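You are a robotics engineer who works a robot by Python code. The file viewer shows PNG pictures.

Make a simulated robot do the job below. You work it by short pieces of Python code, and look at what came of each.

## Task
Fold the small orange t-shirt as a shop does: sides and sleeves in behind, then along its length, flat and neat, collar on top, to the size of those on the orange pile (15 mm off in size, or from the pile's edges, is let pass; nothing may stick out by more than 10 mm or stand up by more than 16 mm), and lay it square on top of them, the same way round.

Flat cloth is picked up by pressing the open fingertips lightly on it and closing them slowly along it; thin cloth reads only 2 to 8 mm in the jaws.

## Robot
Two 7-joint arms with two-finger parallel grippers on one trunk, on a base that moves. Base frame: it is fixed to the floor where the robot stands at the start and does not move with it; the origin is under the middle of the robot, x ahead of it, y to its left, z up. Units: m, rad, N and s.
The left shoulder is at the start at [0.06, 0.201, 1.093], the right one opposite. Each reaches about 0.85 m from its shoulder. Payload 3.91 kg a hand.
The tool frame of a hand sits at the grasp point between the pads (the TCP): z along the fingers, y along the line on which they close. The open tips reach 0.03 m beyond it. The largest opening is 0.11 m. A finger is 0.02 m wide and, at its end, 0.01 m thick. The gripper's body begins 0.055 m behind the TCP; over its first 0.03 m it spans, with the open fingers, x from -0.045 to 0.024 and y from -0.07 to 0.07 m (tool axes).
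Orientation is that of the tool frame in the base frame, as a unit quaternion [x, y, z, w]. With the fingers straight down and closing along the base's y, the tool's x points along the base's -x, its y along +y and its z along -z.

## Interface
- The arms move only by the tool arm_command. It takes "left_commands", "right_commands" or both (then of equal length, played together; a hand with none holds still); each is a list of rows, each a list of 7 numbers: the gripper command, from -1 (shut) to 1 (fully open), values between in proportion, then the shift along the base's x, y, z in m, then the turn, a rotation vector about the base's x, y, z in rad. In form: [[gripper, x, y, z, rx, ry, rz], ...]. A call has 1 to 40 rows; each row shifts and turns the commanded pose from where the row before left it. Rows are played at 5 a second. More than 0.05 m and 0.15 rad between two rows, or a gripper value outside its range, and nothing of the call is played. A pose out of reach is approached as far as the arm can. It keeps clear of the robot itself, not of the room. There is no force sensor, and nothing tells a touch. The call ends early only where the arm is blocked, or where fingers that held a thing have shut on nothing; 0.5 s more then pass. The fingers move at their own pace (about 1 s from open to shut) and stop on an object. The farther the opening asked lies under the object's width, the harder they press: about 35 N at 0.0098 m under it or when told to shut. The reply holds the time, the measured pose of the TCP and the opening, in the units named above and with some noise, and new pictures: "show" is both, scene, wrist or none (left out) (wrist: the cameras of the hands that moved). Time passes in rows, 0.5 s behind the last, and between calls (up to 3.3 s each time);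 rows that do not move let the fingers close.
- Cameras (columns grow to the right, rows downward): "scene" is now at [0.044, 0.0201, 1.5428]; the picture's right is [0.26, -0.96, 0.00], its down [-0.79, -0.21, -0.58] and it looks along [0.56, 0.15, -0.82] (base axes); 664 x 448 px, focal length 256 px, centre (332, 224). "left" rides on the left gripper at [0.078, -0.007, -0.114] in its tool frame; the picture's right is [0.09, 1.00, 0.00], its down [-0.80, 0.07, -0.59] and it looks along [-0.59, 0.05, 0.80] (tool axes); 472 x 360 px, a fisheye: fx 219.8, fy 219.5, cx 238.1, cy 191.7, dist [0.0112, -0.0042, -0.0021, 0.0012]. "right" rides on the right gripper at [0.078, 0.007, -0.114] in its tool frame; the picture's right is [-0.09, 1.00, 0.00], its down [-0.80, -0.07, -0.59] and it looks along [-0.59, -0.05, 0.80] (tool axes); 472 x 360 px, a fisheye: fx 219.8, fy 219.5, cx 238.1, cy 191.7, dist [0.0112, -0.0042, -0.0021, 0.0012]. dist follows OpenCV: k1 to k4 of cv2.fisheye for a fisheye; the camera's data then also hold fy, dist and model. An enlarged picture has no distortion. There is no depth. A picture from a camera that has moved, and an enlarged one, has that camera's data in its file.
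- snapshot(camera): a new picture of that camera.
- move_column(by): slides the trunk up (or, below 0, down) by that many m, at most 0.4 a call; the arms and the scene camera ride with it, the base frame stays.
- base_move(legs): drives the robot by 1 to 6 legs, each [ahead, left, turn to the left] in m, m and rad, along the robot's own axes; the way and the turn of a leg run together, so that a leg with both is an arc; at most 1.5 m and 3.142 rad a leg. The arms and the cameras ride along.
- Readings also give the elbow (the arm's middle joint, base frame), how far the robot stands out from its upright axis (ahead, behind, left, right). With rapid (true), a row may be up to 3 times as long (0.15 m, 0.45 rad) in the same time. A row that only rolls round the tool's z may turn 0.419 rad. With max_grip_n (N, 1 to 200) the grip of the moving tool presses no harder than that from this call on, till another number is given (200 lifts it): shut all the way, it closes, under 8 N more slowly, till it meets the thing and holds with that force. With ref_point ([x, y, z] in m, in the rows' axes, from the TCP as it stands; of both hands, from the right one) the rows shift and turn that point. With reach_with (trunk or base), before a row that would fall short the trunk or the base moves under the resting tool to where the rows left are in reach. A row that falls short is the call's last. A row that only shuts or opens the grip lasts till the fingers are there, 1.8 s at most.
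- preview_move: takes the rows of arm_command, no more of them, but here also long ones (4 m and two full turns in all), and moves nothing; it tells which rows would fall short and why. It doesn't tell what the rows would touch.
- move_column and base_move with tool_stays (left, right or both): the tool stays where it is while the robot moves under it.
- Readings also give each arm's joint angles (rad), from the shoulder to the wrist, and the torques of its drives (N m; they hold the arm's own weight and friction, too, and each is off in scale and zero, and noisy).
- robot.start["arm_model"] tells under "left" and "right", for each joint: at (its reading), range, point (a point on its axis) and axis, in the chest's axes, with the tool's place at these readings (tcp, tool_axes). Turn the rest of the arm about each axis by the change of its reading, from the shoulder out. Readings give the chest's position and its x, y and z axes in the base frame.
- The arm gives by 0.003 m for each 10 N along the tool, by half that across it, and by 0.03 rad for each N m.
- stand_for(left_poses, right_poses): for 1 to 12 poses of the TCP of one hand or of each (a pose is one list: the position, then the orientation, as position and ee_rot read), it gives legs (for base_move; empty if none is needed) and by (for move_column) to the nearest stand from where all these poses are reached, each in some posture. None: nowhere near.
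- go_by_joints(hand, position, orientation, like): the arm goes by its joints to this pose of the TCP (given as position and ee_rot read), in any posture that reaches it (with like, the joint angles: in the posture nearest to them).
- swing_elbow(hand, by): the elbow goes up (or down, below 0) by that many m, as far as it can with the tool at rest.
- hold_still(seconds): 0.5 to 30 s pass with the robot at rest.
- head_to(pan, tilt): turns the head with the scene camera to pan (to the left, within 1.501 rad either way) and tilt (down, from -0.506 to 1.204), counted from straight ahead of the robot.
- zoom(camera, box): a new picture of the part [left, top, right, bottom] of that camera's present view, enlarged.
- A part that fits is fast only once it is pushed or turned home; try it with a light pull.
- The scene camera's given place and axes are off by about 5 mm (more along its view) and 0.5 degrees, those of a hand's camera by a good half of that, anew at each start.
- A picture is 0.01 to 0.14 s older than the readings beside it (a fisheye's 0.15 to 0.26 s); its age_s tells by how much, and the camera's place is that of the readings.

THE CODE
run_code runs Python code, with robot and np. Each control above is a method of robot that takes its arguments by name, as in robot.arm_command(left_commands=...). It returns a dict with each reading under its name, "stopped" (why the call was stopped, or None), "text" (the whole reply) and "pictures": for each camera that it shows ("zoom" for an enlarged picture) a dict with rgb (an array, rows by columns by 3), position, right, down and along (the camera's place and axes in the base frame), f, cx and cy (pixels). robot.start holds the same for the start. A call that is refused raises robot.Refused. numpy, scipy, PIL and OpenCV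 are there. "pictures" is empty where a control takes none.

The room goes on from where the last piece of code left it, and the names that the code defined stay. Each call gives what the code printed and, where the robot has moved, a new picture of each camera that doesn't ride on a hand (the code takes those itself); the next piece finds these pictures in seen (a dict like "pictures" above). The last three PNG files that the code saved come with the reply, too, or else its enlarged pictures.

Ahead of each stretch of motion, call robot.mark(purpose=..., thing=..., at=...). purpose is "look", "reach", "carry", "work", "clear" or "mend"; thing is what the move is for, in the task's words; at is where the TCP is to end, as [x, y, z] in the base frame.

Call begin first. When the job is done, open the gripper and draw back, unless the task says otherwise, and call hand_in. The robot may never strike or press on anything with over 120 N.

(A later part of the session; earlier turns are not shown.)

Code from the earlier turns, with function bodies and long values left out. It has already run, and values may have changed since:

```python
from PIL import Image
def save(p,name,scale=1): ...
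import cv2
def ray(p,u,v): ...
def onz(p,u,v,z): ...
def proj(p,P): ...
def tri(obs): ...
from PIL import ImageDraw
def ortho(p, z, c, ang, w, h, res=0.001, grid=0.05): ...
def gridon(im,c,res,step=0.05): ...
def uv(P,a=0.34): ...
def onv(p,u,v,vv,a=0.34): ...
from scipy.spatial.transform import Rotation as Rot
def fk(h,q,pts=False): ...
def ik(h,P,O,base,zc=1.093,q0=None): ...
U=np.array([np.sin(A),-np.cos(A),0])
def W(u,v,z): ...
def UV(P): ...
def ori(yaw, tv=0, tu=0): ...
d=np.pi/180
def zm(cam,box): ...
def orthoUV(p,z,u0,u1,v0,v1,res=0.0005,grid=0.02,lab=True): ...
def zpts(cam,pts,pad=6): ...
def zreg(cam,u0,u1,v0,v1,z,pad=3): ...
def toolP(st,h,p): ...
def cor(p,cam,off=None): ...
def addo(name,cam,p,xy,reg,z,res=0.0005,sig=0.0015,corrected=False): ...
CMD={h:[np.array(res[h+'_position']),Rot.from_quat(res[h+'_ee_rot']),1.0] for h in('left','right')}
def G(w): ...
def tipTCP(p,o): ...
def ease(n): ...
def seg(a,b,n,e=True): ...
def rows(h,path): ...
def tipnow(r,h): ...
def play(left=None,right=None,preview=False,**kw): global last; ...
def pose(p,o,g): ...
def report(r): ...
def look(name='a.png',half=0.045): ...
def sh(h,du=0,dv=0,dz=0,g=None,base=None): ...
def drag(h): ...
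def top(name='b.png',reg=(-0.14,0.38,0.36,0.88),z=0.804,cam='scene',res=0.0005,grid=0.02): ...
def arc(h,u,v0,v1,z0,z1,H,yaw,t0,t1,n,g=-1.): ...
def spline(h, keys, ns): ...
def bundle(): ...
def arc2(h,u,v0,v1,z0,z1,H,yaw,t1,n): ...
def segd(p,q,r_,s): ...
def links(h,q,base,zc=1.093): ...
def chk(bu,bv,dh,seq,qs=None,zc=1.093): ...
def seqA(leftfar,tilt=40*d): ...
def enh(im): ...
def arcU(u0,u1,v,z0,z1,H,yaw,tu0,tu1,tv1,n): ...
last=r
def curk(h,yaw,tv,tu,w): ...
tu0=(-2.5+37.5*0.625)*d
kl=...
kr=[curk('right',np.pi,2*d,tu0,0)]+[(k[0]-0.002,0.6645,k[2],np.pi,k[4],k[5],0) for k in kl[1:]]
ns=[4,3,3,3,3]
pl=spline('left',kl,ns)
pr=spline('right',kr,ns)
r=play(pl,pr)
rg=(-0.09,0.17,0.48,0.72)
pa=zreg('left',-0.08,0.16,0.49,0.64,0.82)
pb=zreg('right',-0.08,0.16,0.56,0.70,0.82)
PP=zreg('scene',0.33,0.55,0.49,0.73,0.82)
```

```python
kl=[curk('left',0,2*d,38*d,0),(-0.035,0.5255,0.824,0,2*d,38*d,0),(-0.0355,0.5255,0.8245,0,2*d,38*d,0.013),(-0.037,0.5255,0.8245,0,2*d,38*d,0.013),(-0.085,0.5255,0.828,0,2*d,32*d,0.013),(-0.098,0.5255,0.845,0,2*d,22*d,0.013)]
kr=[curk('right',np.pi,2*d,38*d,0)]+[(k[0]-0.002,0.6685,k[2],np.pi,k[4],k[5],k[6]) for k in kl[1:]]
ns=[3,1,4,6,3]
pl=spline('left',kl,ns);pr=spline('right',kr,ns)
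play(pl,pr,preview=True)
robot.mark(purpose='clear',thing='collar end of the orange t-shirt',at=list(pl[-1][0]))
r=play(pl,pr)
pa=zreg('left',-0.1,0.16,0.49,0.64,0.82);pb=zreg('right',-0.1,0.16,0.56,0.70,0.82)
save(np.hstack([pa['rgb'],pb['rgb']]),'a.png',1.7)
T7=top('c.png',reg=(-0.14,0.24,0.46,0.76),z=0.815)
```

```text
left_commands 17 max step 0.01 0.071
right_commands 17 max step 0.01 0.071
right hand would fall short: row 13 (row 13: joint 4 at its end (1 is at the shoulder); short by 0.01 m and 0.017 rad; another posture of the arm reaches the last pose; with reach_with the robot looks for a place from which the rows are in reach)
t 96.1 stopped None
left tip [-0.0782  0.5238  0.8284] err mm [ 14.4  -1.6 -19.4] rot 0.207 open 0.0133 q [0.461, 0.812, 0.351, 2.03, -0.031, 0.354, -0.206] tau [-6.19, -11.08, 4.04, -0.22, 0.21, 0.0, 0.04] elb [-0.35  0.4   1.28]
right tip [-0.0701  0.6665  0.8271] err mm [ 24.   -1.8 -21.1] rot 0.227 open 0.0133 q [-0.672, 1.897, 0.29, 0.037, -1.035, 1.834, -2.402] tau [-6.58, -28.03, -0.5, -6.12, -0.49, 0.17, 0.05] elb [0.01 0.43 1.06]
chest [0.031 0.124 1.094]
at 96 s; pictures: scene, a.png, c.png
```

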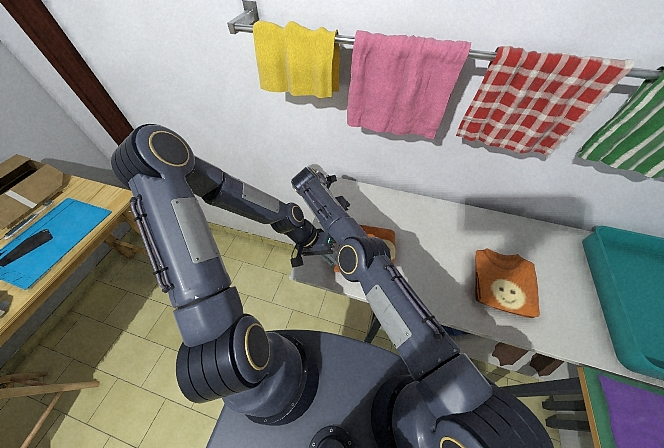

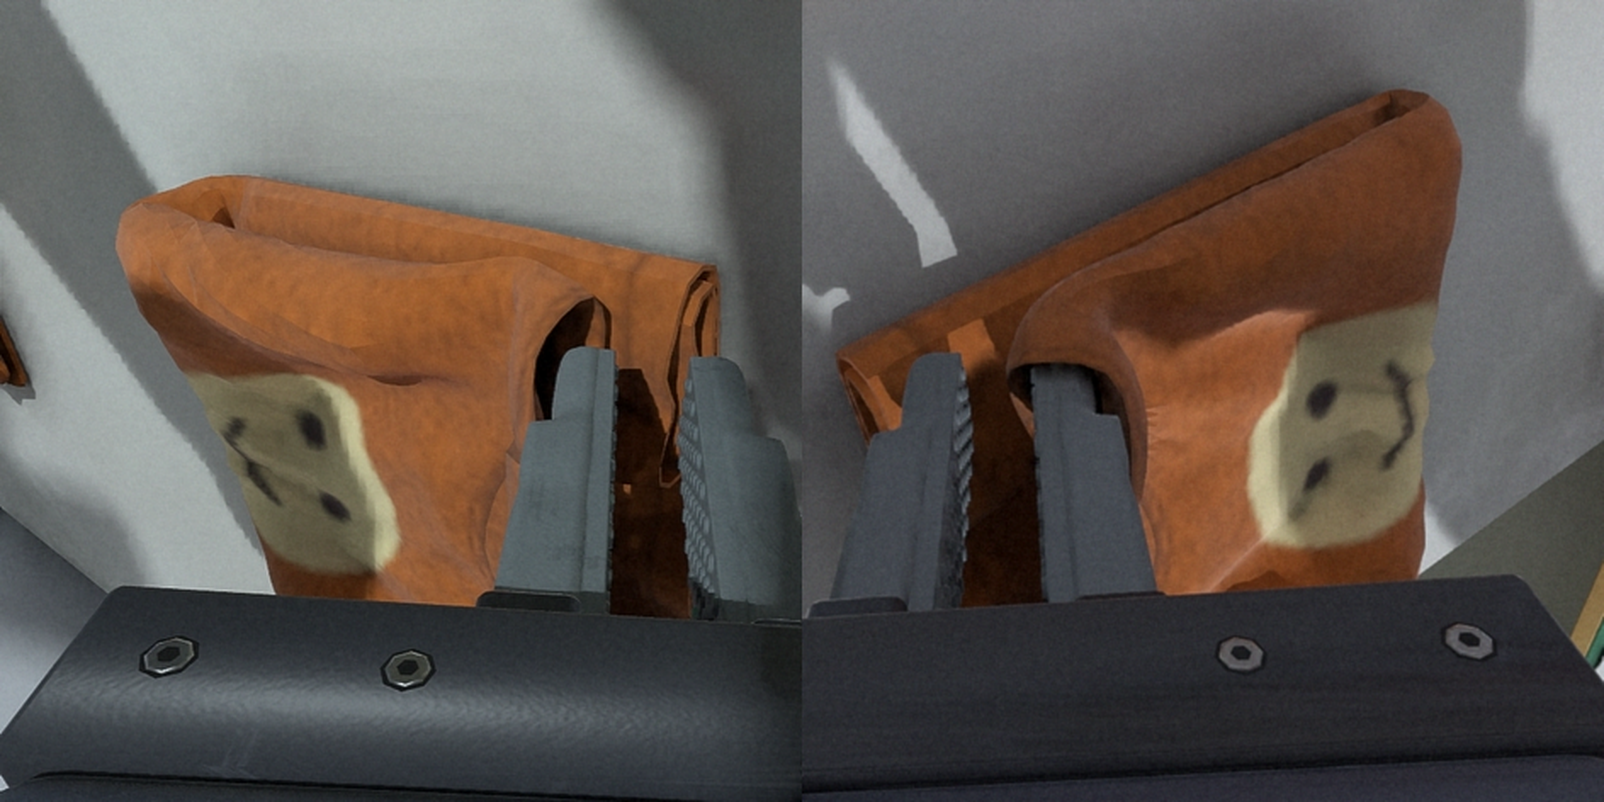

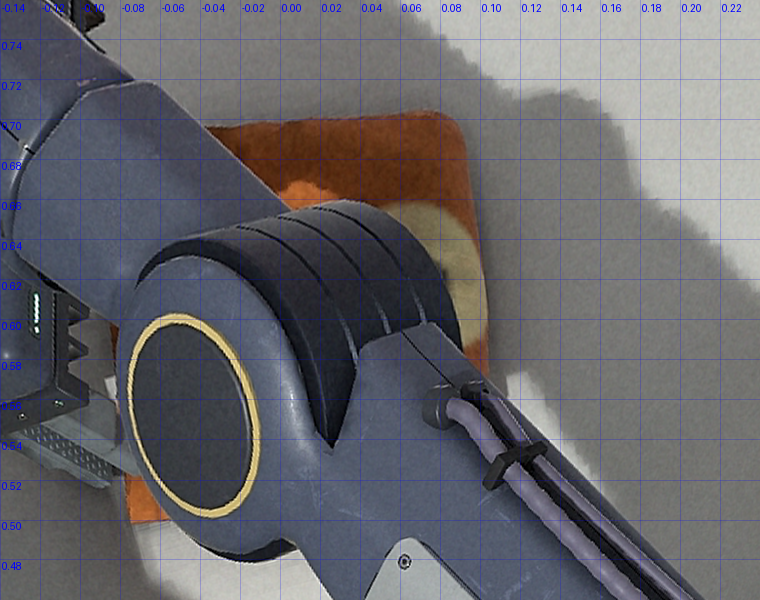

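```python
print(last['text'])
for i in(11,12,13): print(i,UV(pl[i][0]+pl[i][1].apply([0,0,.0295])).round(4),UV(pr[i][0]+pr[i][1].apply([0,0,.0295])).round(4))
PLb,PRb=pl,pr
look(half=0.035)
rg=(-0.12,0.17,0.47,0.72)
save(np.hstack([orthoUV(cor(pa,'left'),0.805,*rg,res=0.0004,grid=0.01),orthoUV(cor(pb,'right'),0.805,*rg,res=0.0004,grid=0.01)]),'c.png')
```

```text
time_s: 96.1
left_position: [0.4519, 0.2796, 0.8529]
left_ee_rot: [-0.172, 0.941, -0.283, 0.071]
left_opening: 0.0133
left_joint angles: [0.461, 0.812, 0.351, 2.03, -0.031, 0.354, -0.206]
left_joint torques: [-6.19, -11.08, 4.04, -0.22, 0.21, 0.0, 0.04]
left_elbow: [0.243, 0.474, 1.276]
right_position: [0.5876, 0.3248, 0.8512]
right_ee_rot: [0.938, 0.169, 0.073, 0.292]
right_opening: 0.0133
right_joint angles: [-0.672, 1.897, 0.29, 0.037, -1.035, 1.834, -2.402]
right_joint torques: [-6.58, -28.03, -0.5, -6.12, -0.49, 0.17, 0.05]
right_elbow: [0.405, 0.15, 1.061]
right hand out of reach, approached as far as the arm can: row 13 (row 13: joint 4 at its end (1 is at the shoulder); short by 0.01 m and 0.017 rad)
left joints allow a turn about the tool's z of: [3.316, -1.047]
right joints allow a turn about the tool's z of: [5.411, -0.524]
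trunk travel left (down, up): [-0.537, 0.053]
robot x, y, heading: [0.1214, 0.0122, 0.38]
stands out: [0.64, 0.29, 0.46, 0.3]
chest position: [0.1265, 0.0167, 1.0945]
chest axes: [[0.9292, 0.3696, -0.0023], [-0.3696, 0.9292, -0.0015], [0.0016, 0.0022, 1.0]]
head pan, tilt: [0.265, 0.953]
11 [-0.068   0.5255  0.8261] [-0.07    0.6685  0.8261]
12 [-0.0778  0.5255  0.8269] [-0.0798  0.6685  0.8269]
13 [-0.085   0.5255  0.828 ] [-0.087   0.6685  0.828 ]
at 96 s; pictures: a.png, c.png
```

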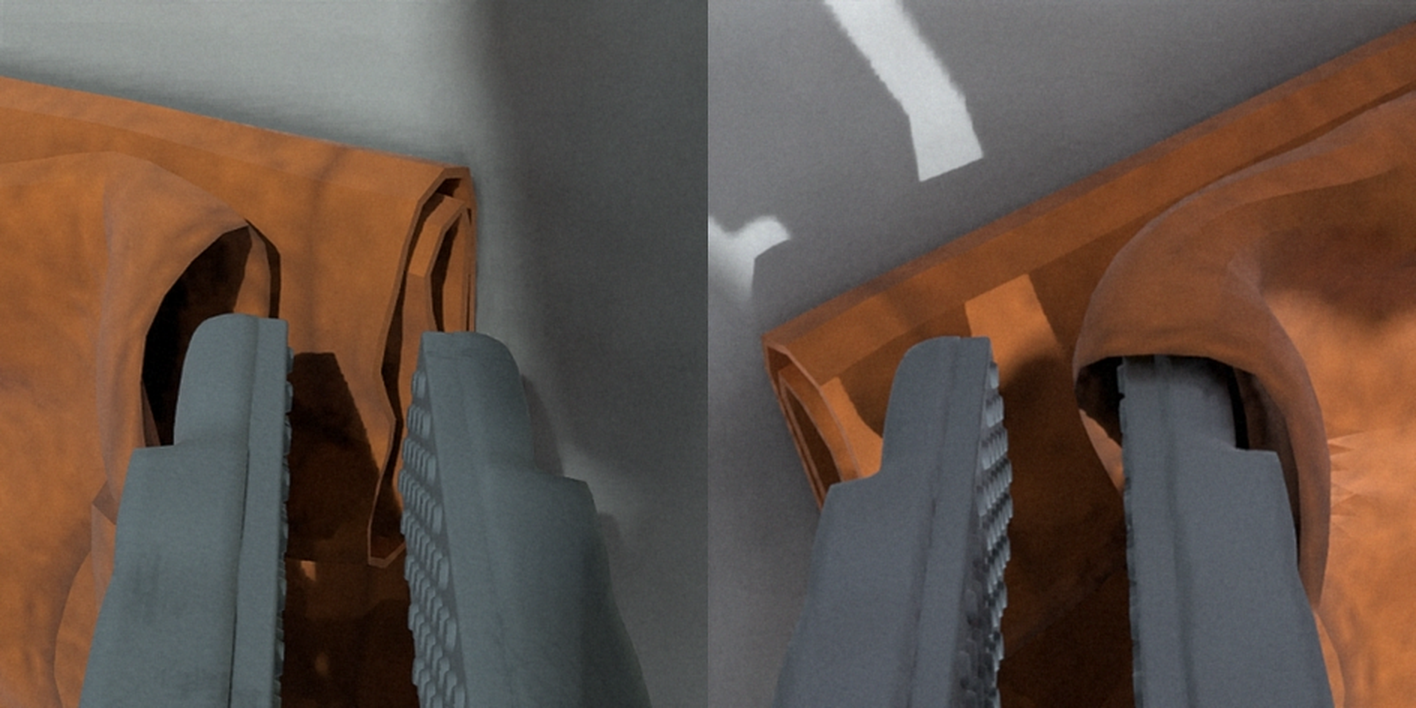

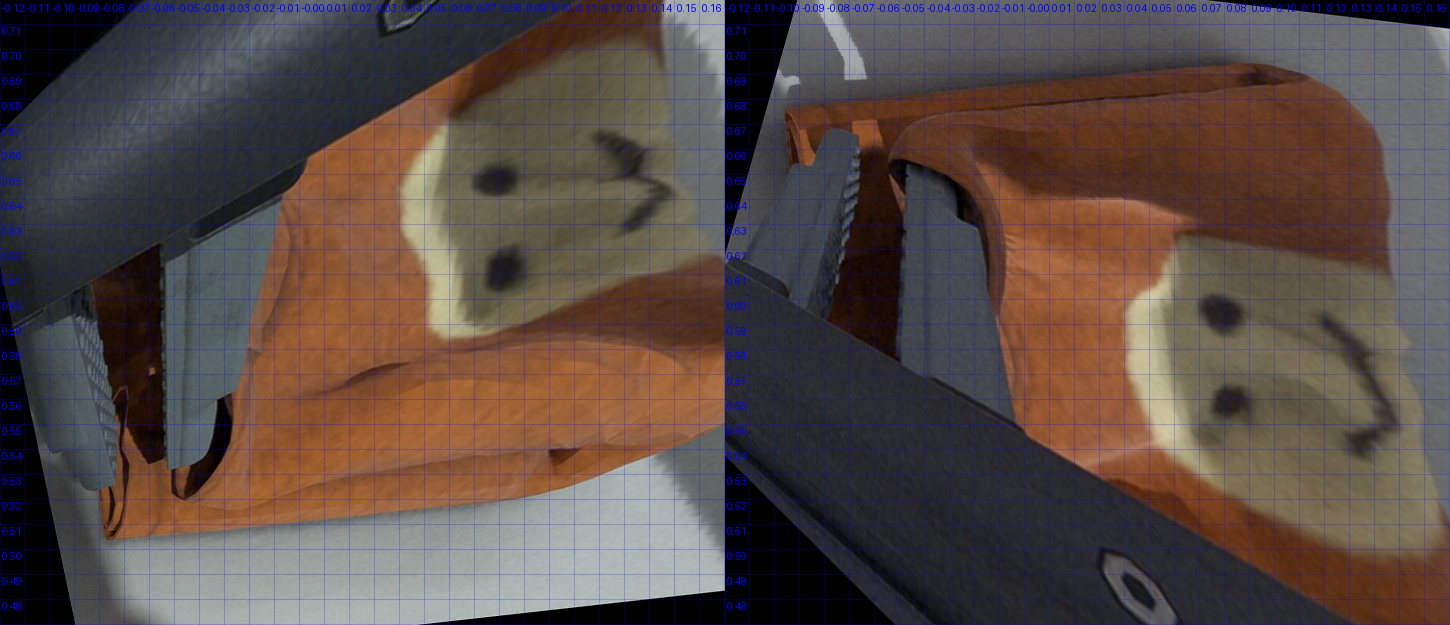

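```python
CMD['left']=list(PLb[12]);CMD['right']=list(PRb[12])
def tu_of(o): 
    z=o.apply([0,0,1]);return np.arcsin(z@U)
t0=tu_of(CMD['left'][1]);print(t0/d)
kl=[curk('left',0,2*d,t0,0.013),(-0.09,0.5255,0.842,0,7*d,t0-2*d,0.013),(-0.10,0.523,0.868,0,11*d,t0-6*d,0.013),(-0.10,0.52,0.89,-5*d,8*d,14*d,0.013),(-0.095,0.52,0.90,-10*d,3*d,4*d,0.013),(-0.09,0.52,0.90,-10*d,0,0,0.013)]
kr=[curk('right',np.pi,2*d,t0,0.013),(-0.083,0.668,0.842,np.pi,7*d,t0-2*d,0.013),(-0.092,0.668,0.868,np.pi,11*d,t0-7*d,0.013),(-0.06,0.668,0.90,np.pi,8*d,14*d,0.013),(0.06,0.66,0.915,168*d,3*d,4*d,0.013),(0.20,0.64,0.915,150*d,0,0,0.013)]
ns=[3,3,4,4,5]
pl=spline('left',kl,ns);pr=spline('right',kr,ns)
def safe(pl=None,pr=None):
    a={}
    if pl: a['left_commands']=rows('left',pl)
    if pr: a['right_commands']=rows('right',pr)
    t=robot.preview_move(**a)['text'];print(t);return t.startswith('every row')
if safe(pl,pr):
    robot.mark(purpose='clear',thing='collar end of the orange t-shirt',at=list(pr[-1][0]))
    r=play(pl,pr)
    pa=zreg('left',-0.13,0.14,0.49,0.70,0.82);pb=zreg('right',-0.1,0.14,0.5,0.70,0.82)
    save(np.hstack([pa['rgb'],pb['rgb']]),'a.png',1.7)
    T7=top('c.png',reg=(-0.16,0.20,0.46,0.76),z=0.82,res=0.0004)
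```

```text
33.580808080808076
every row is in reach
t 101.3 stopped None
left tip [-0.0896  0.5184  0.9019] err mm [ 0.3 -1.7  1.9] rot 0.006 open 0.0133 q [-0.442, 0.595, -0.222, 2.019, -0.353, 0.653, 0.365] tau [-5.58, -8.51, 0.97, -2.3, -0.03, -0.01, 0.04] elb [-0.19  0.35  1.38]
right tip [0.2103 0.6366 0.9152] err mm [ 9.7 -3.   0.2] rot 0.024 open 0.0133 q [0.152, 0.759, 0.372, 1.573, -0.733, 1.051, -2.035] tau [-6.08, -19.87, 2.72, -5.13, -0.03, -0.06, 0.04] elb [0.35 0.41 1.31]
chest [0.033 0.124 1.093]
at 101 s; pictures: scene, a.png, c.png
```

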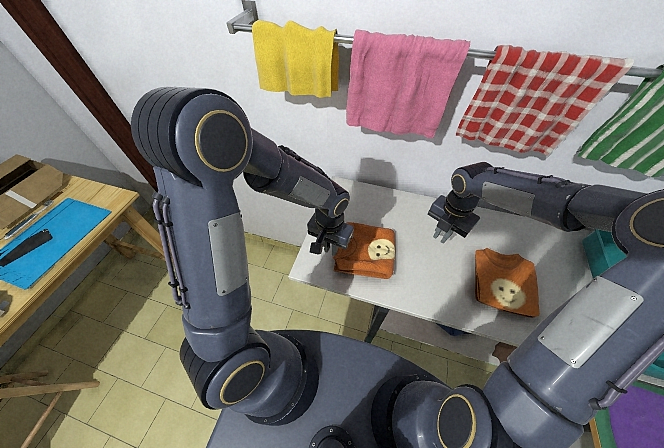

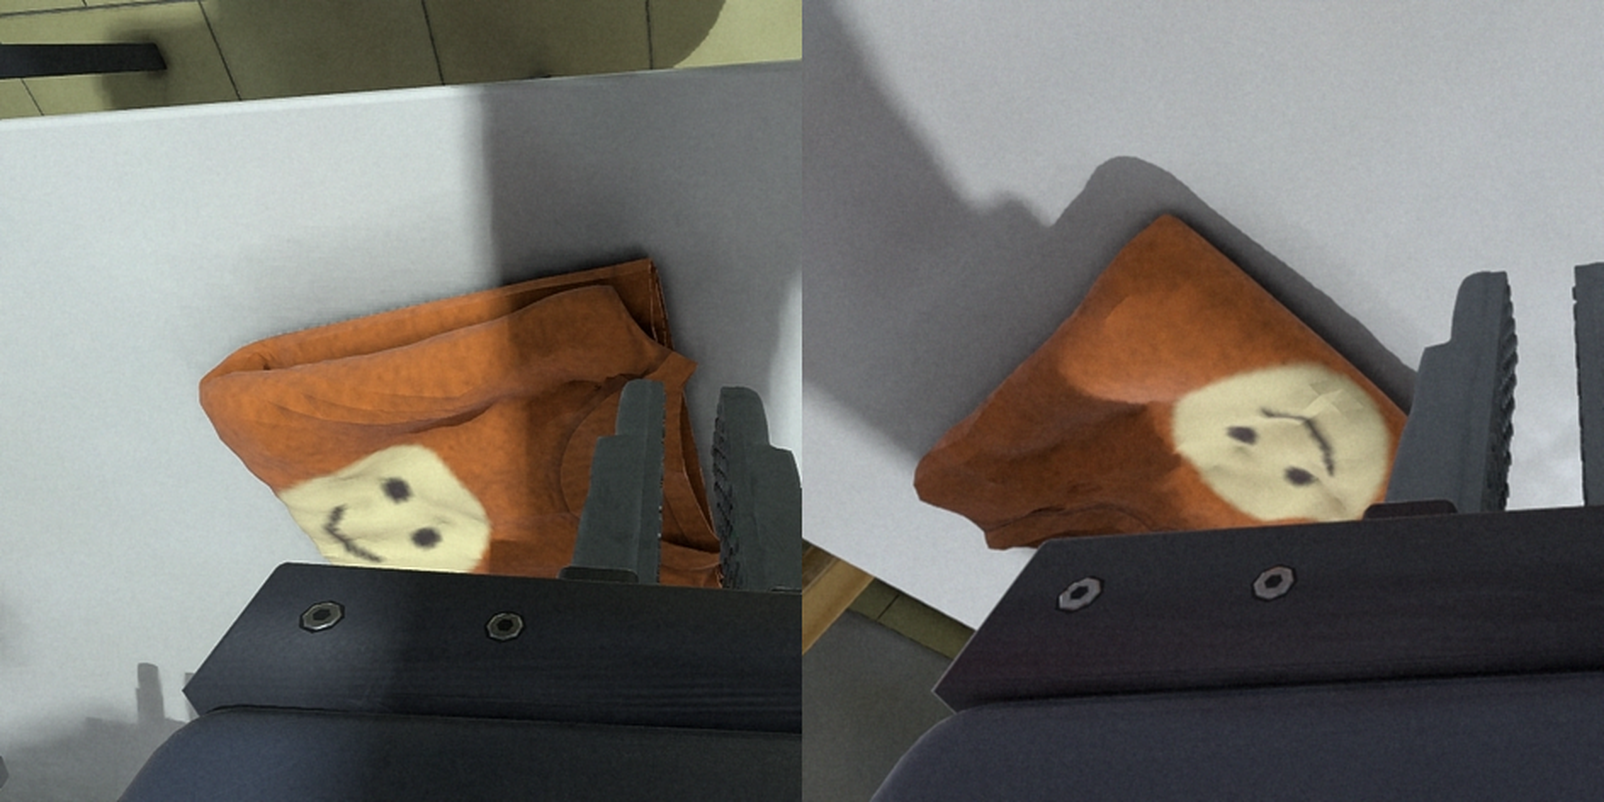

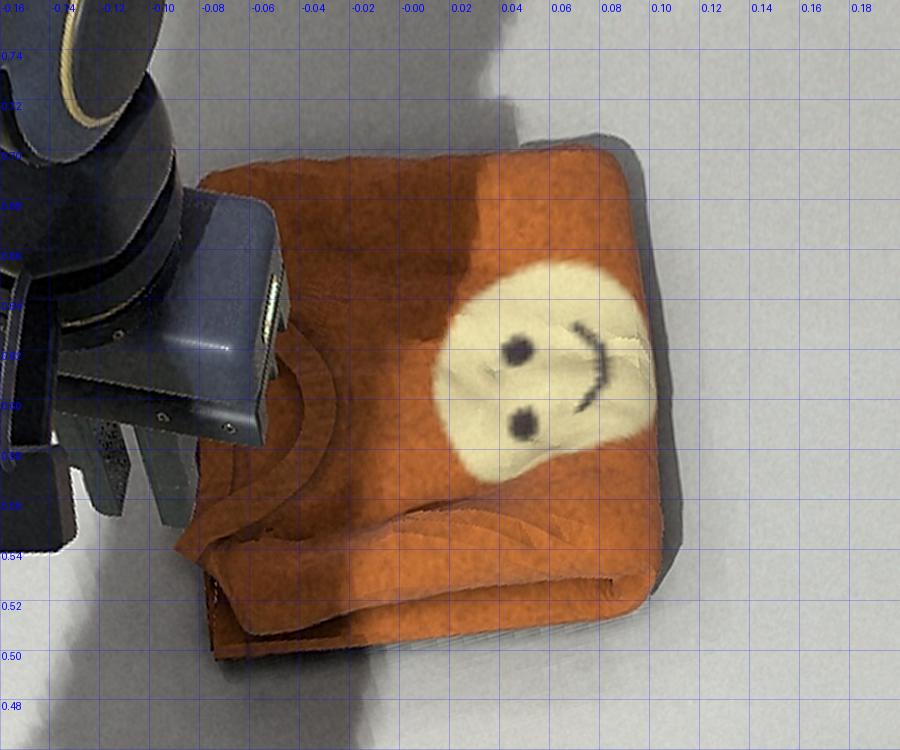

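```python
CMD['right']=[np.array(last['right_position'])+W(0,0.0012,-0.0008),Rot.from_quat(last['right_ee_rot']),CMD['right'][2]]
from scipy.ndimage import gaussian_filter,median_filter
import matplotlib; matplotlib.use('Agg'); import matplotlib.pyplot as plt
def multi(cam,reg,z,n=3):
    ps=[zreg(cam,*reg,z) for _ in range(n)]
    p=dict(ps[0]);p['rgb']=np.mean([q['rgb'].astype(np.float32) for q in ps if q['rgb'].shape==ps[0]['rgb'].shape and abs(q['cx']-ps[0]['cx'])<0.01 and abs(q['cy']-ps[0]['cy'])<0.01],0).astype(np.uint8);return cor(p,cam)
def sweep(ps,reg,z0=0.797,z1=0.86,res=0.0007,win=7):
    zs=np.arange(z0,z1,0.001);C=[]
    for z in zs:
        F=[];M=[]
        for p in ps:
            im=orthoUV(p,z,*reg,res=res,grid=0).astype(np.float32)
            m=(im[...,0]>im[...,2]*1.25+8)
            g=np.log(im[...,0]+im[...,1]+10);f=gaussian_filter(g,0.9)-gaussian_filter(g,4)
            f=f/np.sqrt(gaussian_filter(f*f,5)+1e-5);F.append(f*m);M.append(m)
        s=0;w=0
        for i in range(len(ps)):
            for j in range(i):
                s=s+gaussian_filter(F[i]*F[j],win);w=w+gaussian_filter((M[i]&M[j]).astype(np.float32),win)
        C.append(s/(w+0.25))
    C=np.array(C);return zs[C.argmax(0)],C.max(0)
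def showH(Hm,Q,reg,name,vmin=0.80,vmax=0.85,th=0.25):
    plt.figure(figsize=(11,9));plt.imshow(np.where(Q>th,Hm,np.nan),extent=reg,cmap='nipy_spectral',vmin=vmin,vmax=vmax);plt.colorbar();plt.grid(alpha=.3);plt.tight_layout();plt.savefig(name,dpi=90);plt.close()
rg=(-0.12,0.12,0.49,0.71)
ps=[multi(c,rg,0.82) for c in('scene','left','right')]
Hm,Q=sweep(ps,rg);showH(Hm,Q,rg,'a.png')
save(ps[0]['rgb'],'b.png',1.6)
```

```text
Traceback (most recent call last):
  File "code42", line 4, in <module>
    import matplotlib; matplotlib.use('Agg'); import matplotlib.pyplot as plt
    ^^^^^^^^^^^^^^^^^
ModuleNotFoundError: No module named 'matplotlib'
at 101 s; pictures: none, as the robot has not moved
```

```python
from scipy.ndimage import gaussian_filter,median_filter
def multi(cam,reg,z,n=3):
    ps=[zreg(cam,*reg,z) for _ in range(n)]
    p=dict(ps[0]);p['rgb']=np.mean([q['rgb'].astype(np.float32) for q in ps if q['rgb'].shape==ps[0]['rgb'].shape and abs(q['cx']-ps[0]['cx'])<0.01 and abs(q['cy']-ps[0]['cy'])<0.01],0).astype(np.uint8);return cor(p,cam)
def sweep(ps,reg,z0=0.797,z1=0.86,res=0.0007,win=7):
    zs=np.arange(z0,z1,0.001);C=[]
    for z in zs:
        F=[];M=[]
        for p in ps:
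            im=orthoUV(p,z,*reg,res=res,grid=0).astype(np.float32)
            m=(im[...,0]>im[...,2]*1.25+8)
            g=np.log(im[...,0]+im[...,1]+10);f=gaussian_filter(g,0.9)-gaussian_filter(g,4)
            f=f/np.sqrt(gaussian_filter(f*f,5)+1e-5);F.append(f*m);M.append(m)
        s=0;w=0
        for i in range(len(ps)):
            for j in range(i):
                s=s+gaussian_filter(F[i]*F[j],win);w=w+gaussian_filter((M[i]&M[j]).astype(np.float32),win)
        C.append(s/(w+0.25))
    C=np.array(C);return zs[C.argmax(0)],C.max(0)
def showH(Hm,Q,reg,name,vmin=0.80,vmax=0.85,th=0.25,res=0.0007,z0=0.80):
    im=cv2.applyColorMap(np.clip((Hm-vmin)/(vmax-vmin)*255,0,255).astype(np.uint8),cv2.COLORMAP_TURBO)[...,::-1].copy();im[Q<th]=255
    k=3;I=Image.fromarray(im).resize((im.shape[1]*k,im.shape[0]*k),Image.NEAREST);dr=ImageDraw.Draw(I)
    for u in np.arange(np.ceil(reg[0]*100)/100,reg[1],0.01):
        x=int((u-reg[0])/res)
        dr.text((x*k,0),'%d'%round(u*100),fill=(0,0,255))
        for v in np.arange(np.ceil(reg[2]*100)/100,reg[3],0.01):
            y=int((reg[3]-v)/res)
            if y<Hm.shape[0] and x<Hm.shape[1] and x>5 and y>5 and Q[y,x]>th: dr.text((x*k-6,y*k-5),'%d'%round((Hm[y,x]-z0)*1000),fill=(0,0,0))
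            dr.text((0,y*k-5),'%d'%round(v*100),fill=(0,0,255))
    I.save(name)
rg=(-0.12,0.12,0.49,0.71)
ps=[multi(c,rg,0.82) for c in('scene','left','right')]
Hm,Q=sweep(ps,rg);showH(Hm,Q,rg,'a.png')
save(ps[0]['rgb'],'b.png',1.6)
```

```text
at 101 s; pictures: a.png, b.png
```

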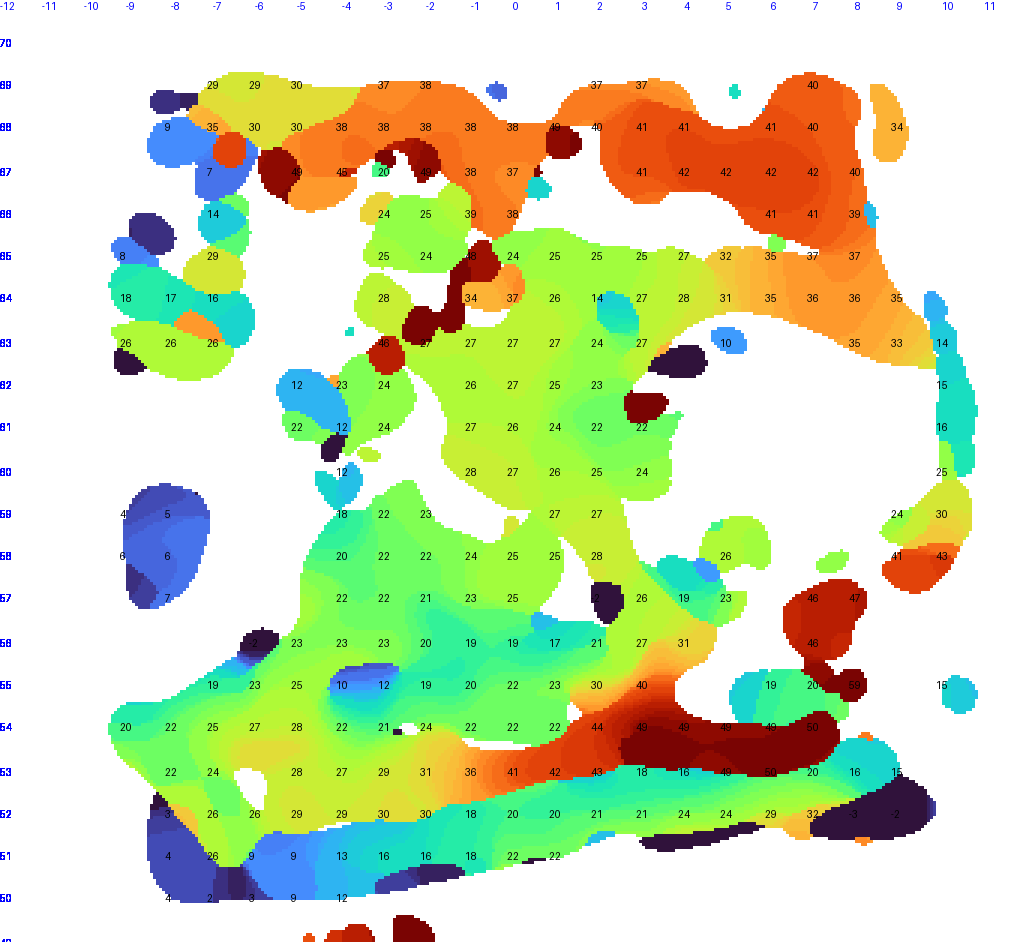

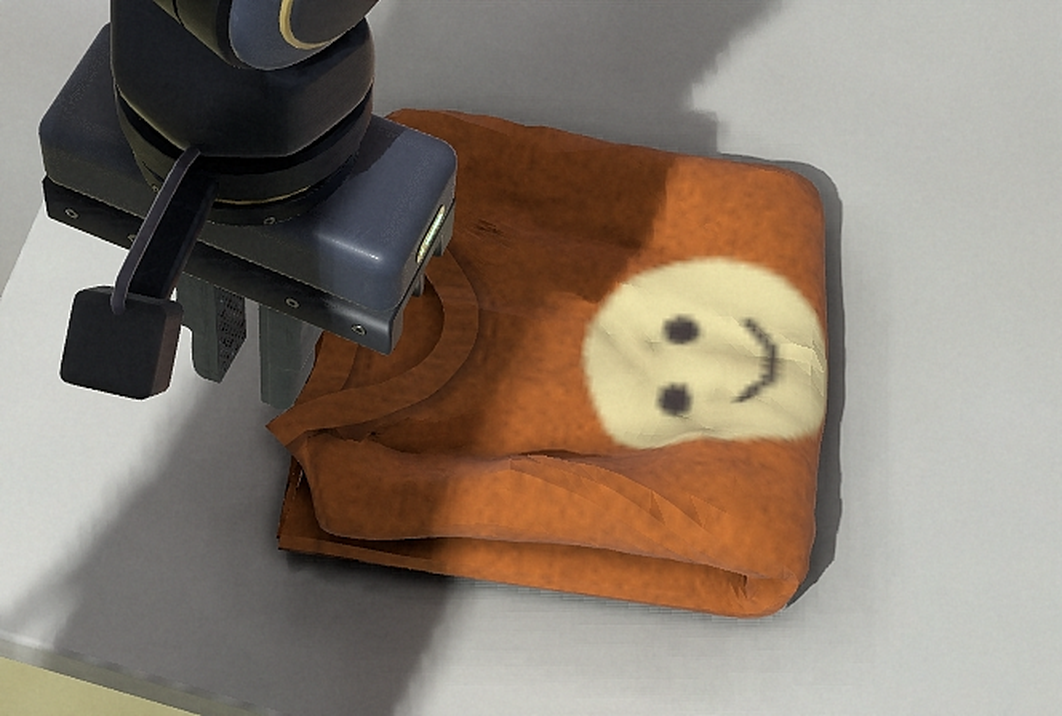

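```python
ya=5.5*d
kl=[curk('left',-10*d,0,0,0.013),(0.0,0.527,0.885,0,0,0,0.03),(0.057,0.531,0.862,ya,0,0,0.04),(0.058,0.531,0.825,ya,0,0,0.04),(0.058,0.531,0.8055,ya,0,0,0.04),(0.058,0.531,0.8054,ya,0,0,0.04)]
kr=[curk('right',150*d,0,0,0.013),(0.10,0.67,0.89,172*d,0,0,0.03),(0.044,0.677,0.862,np.pi+ya,0,0,0.04),(0.043,0.677,0.825,np.pi+ya,0,0,0.04),(0.043,0.677,0.8055,np.pi+ya,0,0,0.04),(0.043,0.677,0.8054,np.pi+ya,0,0,0.04)]
ns=[5,4,3,4,3]
pl=spline('left',kl,ns);pr=spline('right',kr,ns)
if safe(pl,pr):
    robot.mark(purpose='work',thing='press the side folds of the orange t-shirt flat',at=list(pl[-1][0]))
    r=play(pl,pr);look(half=0.08)
```

```text
every row is in reach
t 105.2 stopped None
left tip [0.0586 0.5298 0.8098] err mm [ 0.5 -1.2  4.4] rot 0.005 open 0.0397 q [-0.688, 1.061, -0.222, 1.749, -0.197, 0.536, 0.827] tau [-5.08, -9.82, -0.1, -1.26, -0.07, 0.01, -0.01] elb [-0.05  0.41  1.31]
right tip [0.0429 0.6767 0.8097] err mm [-0.2 -0.4  4.3] rot 0.006 open 0.0391 q [-0.089, 1.237, 0.41, 1.23, -0.894, 1.026, -2.372] tau [-5.21, -18.61, 1.78, -3.86, -0.19, -0.16, -0.02] elb [0.24 0.5  1.21]
chest [0.033 0.123 1.093]
at 105 s; pictures: scene, a.png
```

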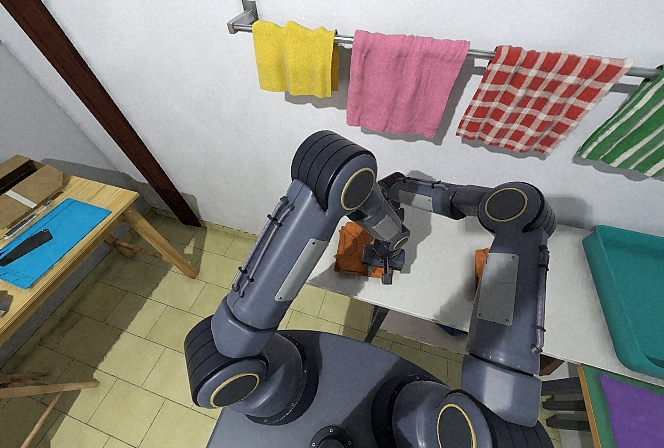

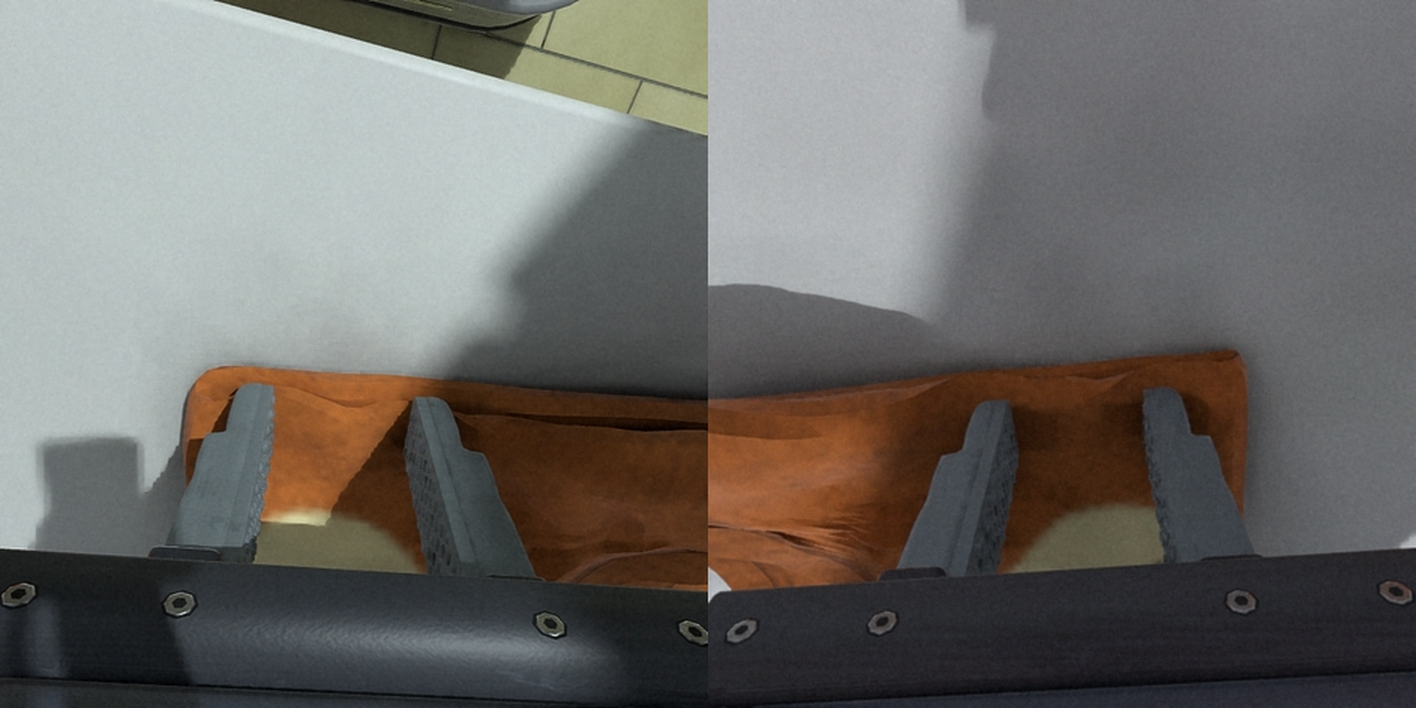

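```python
e1=np.array([np.cos(ya),np.sin(ya)])
def pk(c,s,z,yaw,w=0.04): return (c[0]+e1[0]*s,c[1]+e1[1]*s,z,yaw,0,0,w)
cl_=(0.058,0.531);cr_=(0.043,0.677)
kl=[pk(cl_,0,0.8054,ya),pk(cl_,-0.003,0.845,ya),pk(cl_,-0.075,0.865,ya)]
kr=[pk(cr_,0,0.8054,np.pi+ya),pk(cr_,-0.003,0.845,np.pi+ya),pk(cr_,-0.075,0.865,np.pi+ya)]
pl=spline('left',kl,[4,4]);pr=spline('right',kr,[4,4])
if safe(pl,pr):
    robot.mark(purpose='work',thing='press the side folds of the orange t-shirt flat',at=list(pl[-1][0]))
    r=play(pl,pr)
    rg=(-0.12,0.12,0.49,0.71)
    ps=[multi(c,rg,0.82) for c in('scene','left','right')]
    Hm,Q=sweep(ps,rg);showH(Hm,Q,rg,'a.png')
    save(np.hstack([ps[1]['rgb'],ps[2]['rgb']]),'b.png',1.7);save(ps[0]['rgb'],'c.png',1.5)
```

```text
every row is in reach
t 107.3 stopped None
left tip [-0.0171  0.5215  0.8664] err mm [-0.6 -2.3  1.4] rot 0.008 open 0.0397 q [-0.613, 0.801, -0.26, 1.93, -0.237, 0.581, 0.712] tau [-6.5, -10.27, 0.19, -2.04, -0.12, -0.07, 0.09] elb [-0.12  0.38  1.36]
right tip [-0.0319  0.6687  0.8656] err mm [-0.4 -1.1  0.6] rot 0.008 open 0.0394 q [-0.253, 1.239, 0.45, 1.108, -0.827, 1.171, -2.314] tau [-6.58, -24.24, 2.85, -4.9, -0.03, -0.11, -0.02] elb [0.19 0.49 1.22]
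chest [0.032 0.124 1.093]
at 107 s; pictures: scene, a.png, b.png, c.png
```

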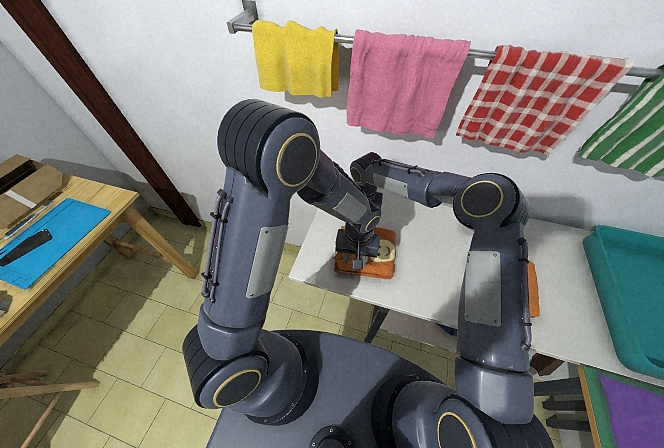

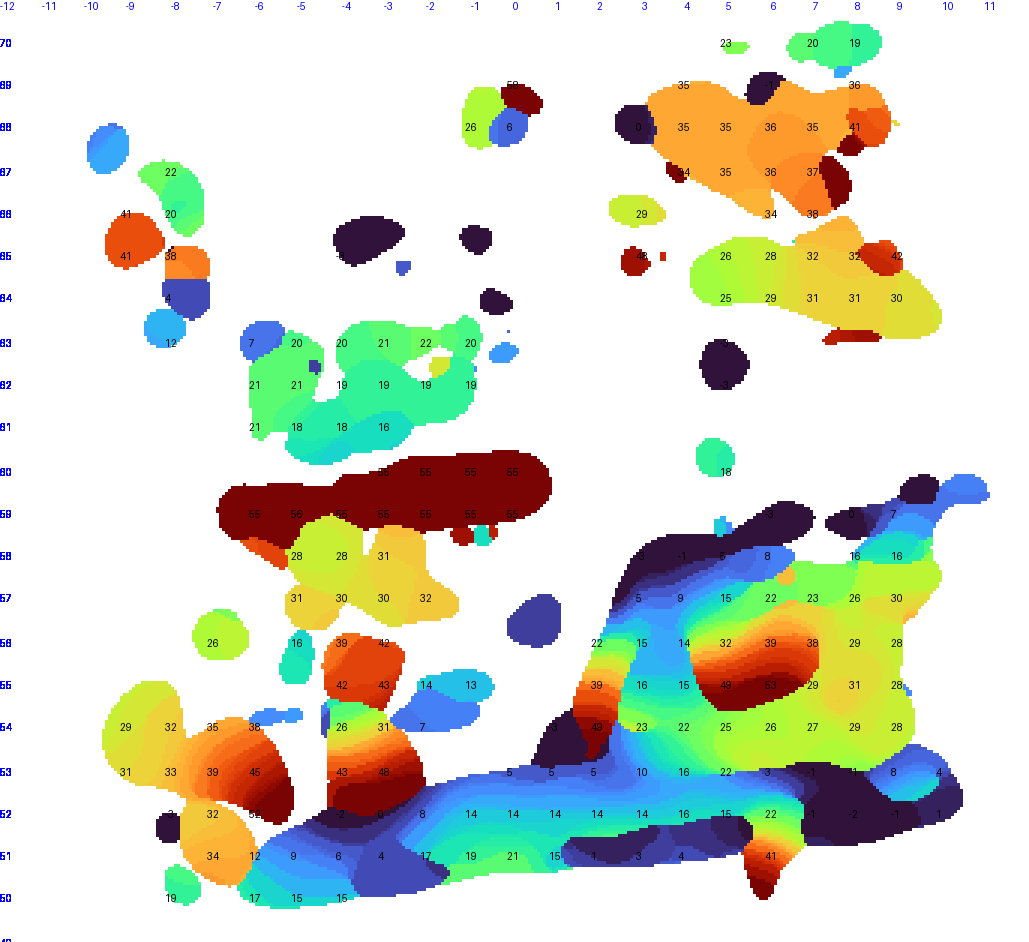

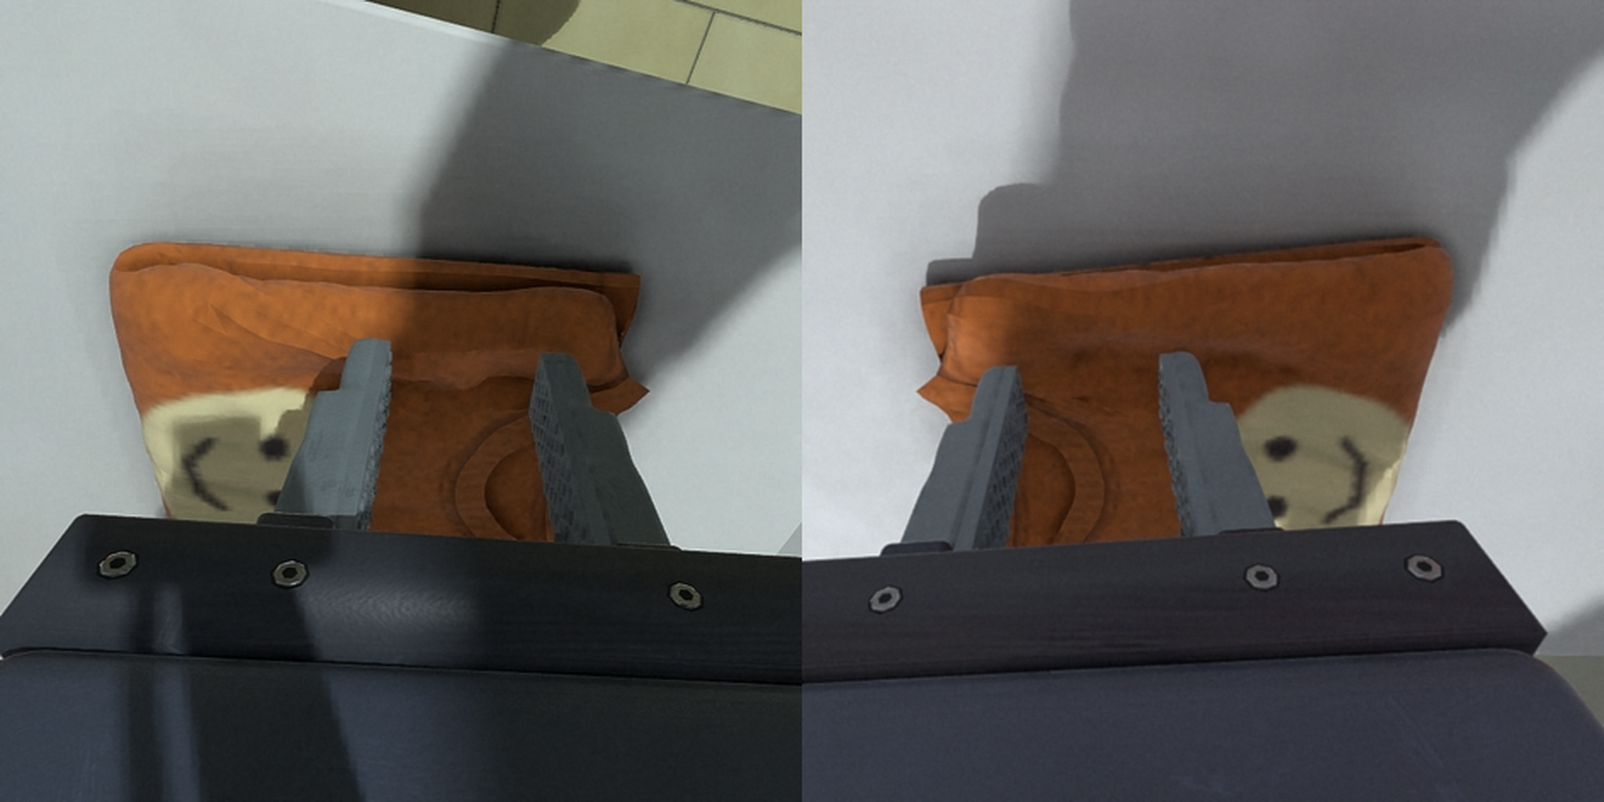

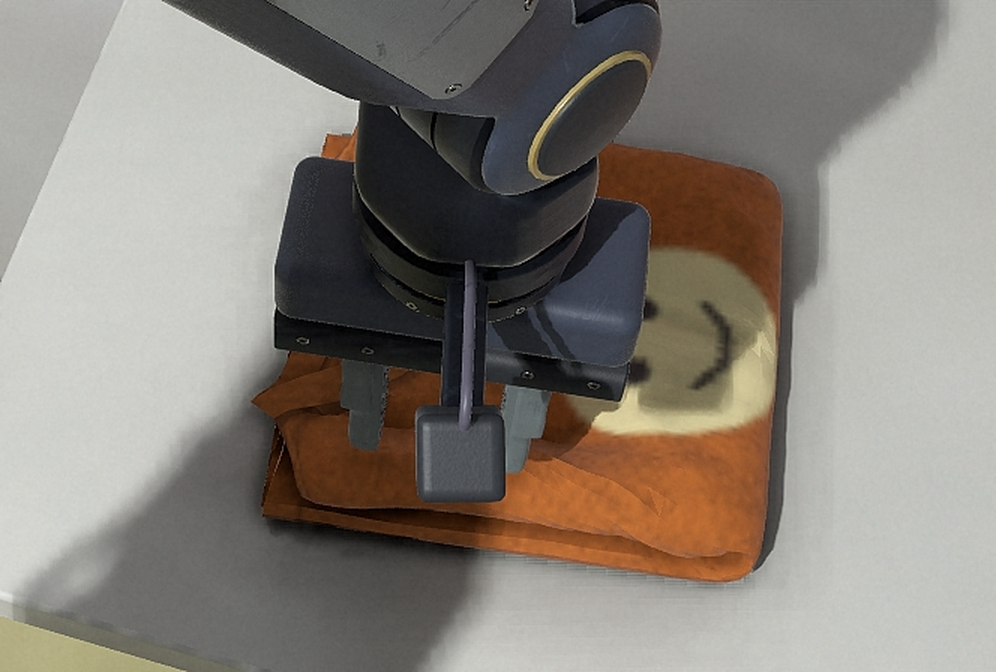

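```python
rg=(-0.13,0.13,0.48,0.72)
print([UV(p['position']).round(3) for p in ps])
save(np.vstack([orthoUV(ps[2],0.825,-0.13,0.13,0.60,0.72,res=0.00025,grid=0.01),orthoUV(ps[1],0.825,-0.13,0.13,0.48,0.60,res=0.00025,grid=0.01)]),'a.png')
save(orthoUV(ps[0],0.825,*rg,res=0.00025,grid=0.01),'b.png')
```

```text
[array([0.012, 0.167, 1.556]), array([-1.000e-03,  4.440e-01,  1.009e+00]), array([-0.031,  0.749,  1.008])]
at 107 s; pictures: a.png, b.png
```

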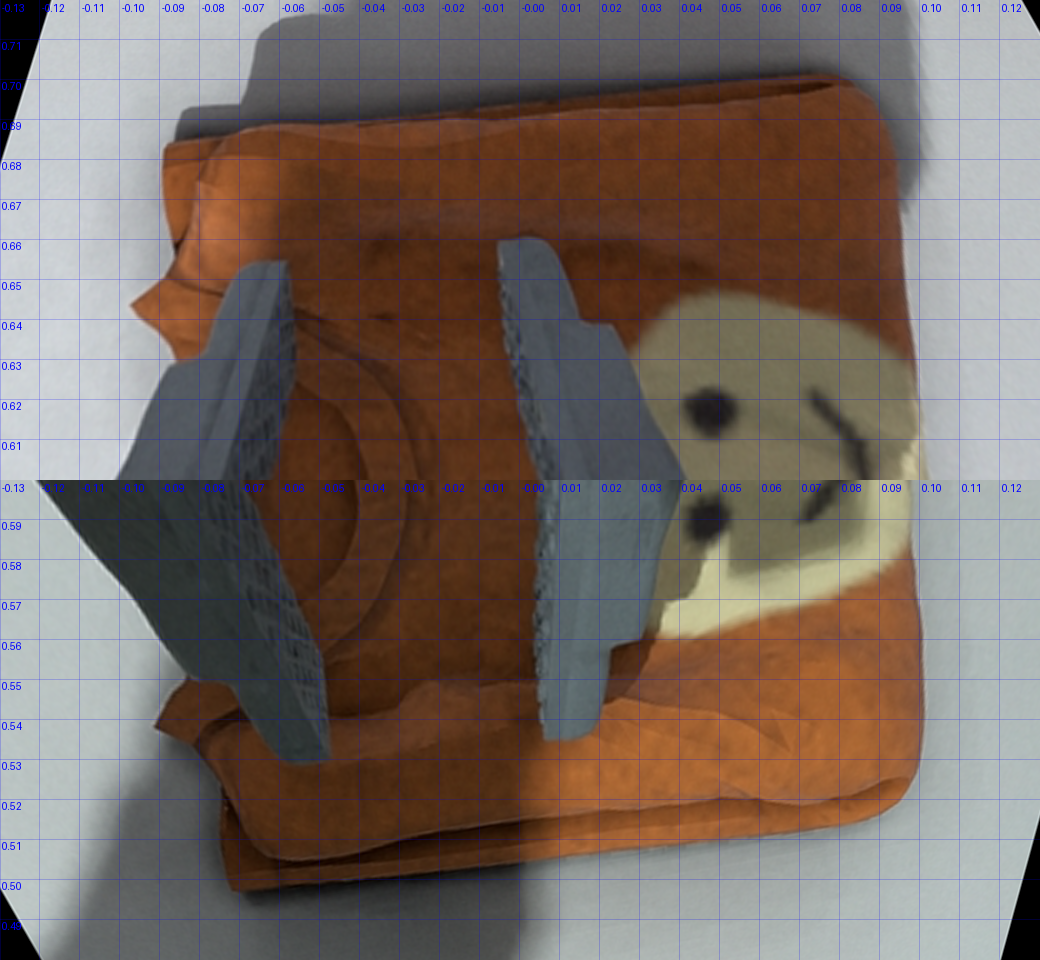

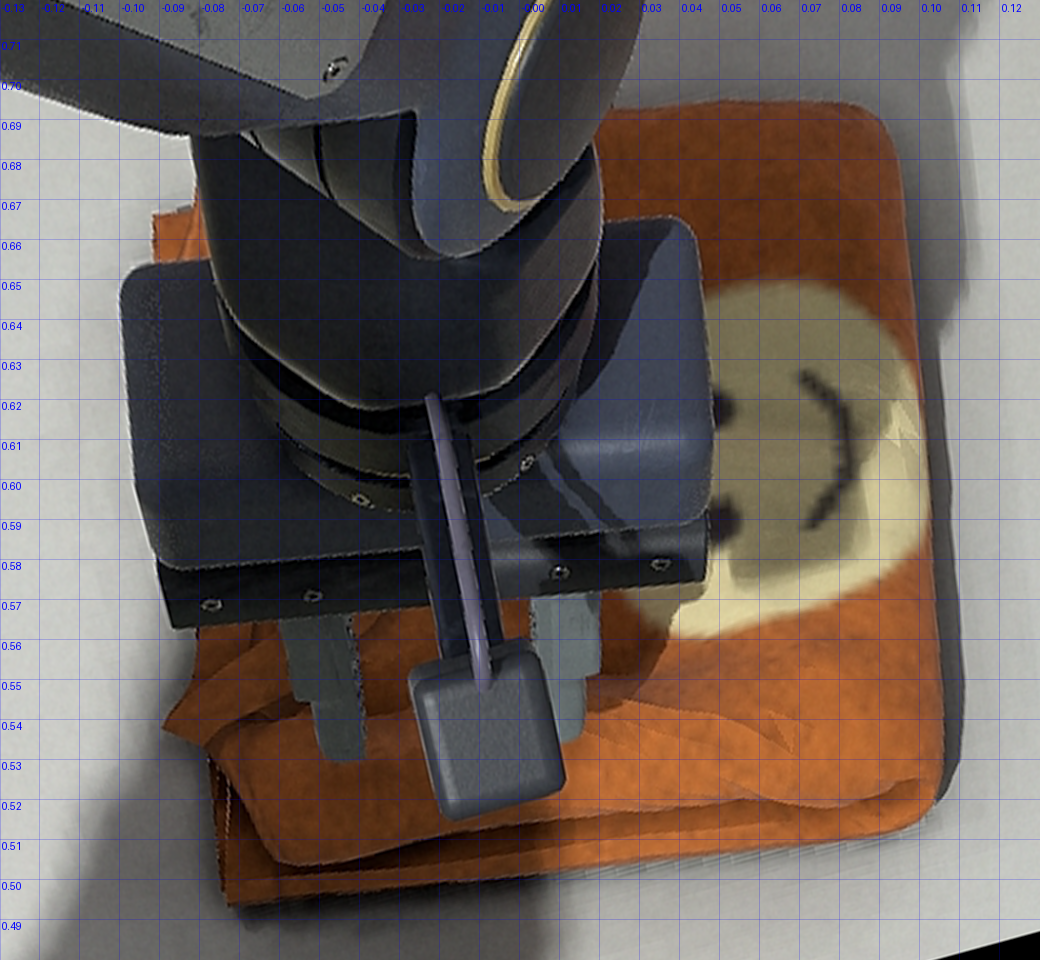

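```python
def pat(h,c,yaw,w,zh=0.848,zp=0.804):
    return [(c[0],c[1],zh-0.012,yaw,0,0,w),(c[0],c[1],zp+0.008,yaw,0,0,w),(c[0],c[1],zp,yaw,0,0,w),(c[0],c[1],zp+0.0002,yaw,0,0,w),(c[0],c[1],zh,yaw,0,0,w)]
npat=[3,2,2,4,3]
kl=[curk('left',ya,0,0,0.04)]+pat('left',(-0.022,0.5235),ya,0.04)+pat('left',(0.030,0.529),ya,0.04,zh=0.86)
kr=[curk('right',np.pi+ya,0,0,0.04)]+pat('right',(-0.037,0.676),np.pi+ya,0.04)+pat('right',(0.016,0.680),np.pi+ya,0.04,zh=0.86)
kl.insert(6,(0.026,0.5285,0.852,ya,0,0,0.04));kr.insert(6,(0.012,0.6795,0.852,np.pi+ya,0,0,0.04))
ns=npat+[3]+[2,2,2,4,4]
pl=spline('left',kl,ns);pr=spline('right',kr,ns)
if safe(pl,pr):
    robot.mark(purpose='work',thing='press the side folds of the orange t-shirt flat',at=list(pl[-1][0]))
    r=play(pl,pr)
    rg=(-0.12,0.12,0.49,0.71)
    ps=[multi(c,rg,0.82) for c in('scene','left','right')]
    save(np.vstack([orthoUV(ps[2],0.82,-0.13,0.13,0.60,0.72,res=0.00025,grid=0.01),orthoUV(ps[1],0.82,-0.13,0.13,0.48,0.60,res=0.00025,grid=0.01)]),'a.png')
    save(np.hstack([ps[1]['rgb'],ps[2]['rgb']]),'b.png',1.7);save(ps[0]['rgb'],'c.png',1.5)
```

```text
every row is in reach
t 114.1 stopped None
left tip [0.0306 0.5274 0.862 ] err mm [ 0.5 -1.6  2. ] rot 0.006 open 0.0397 q [-0.689, 0.887, -0.243, 1.827, -0.195, 0.625, 0.775] tau [-6.29, -10.5, 0.37, -2.34, -0.03, -0.01, 0.06] elb [-0.09  0.38  1.35]
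right tip [0.0156 0.6788 0.8611] err mm [-0.5 -1.2  1.1] rot 0.006 open 0.0394 q [-0.159, 1.187, 0.449, 1.178, -0.841, 1.14, -2.37] tau [-6.74, -23.48, 3.05, -4.71, 0.02, -0.11, 0.04] elb [0.23 0.49 1.23]
chest [0.033 0.124 1.092]
at 114 s; pictures: scene, a.png, b.png, c.png
```

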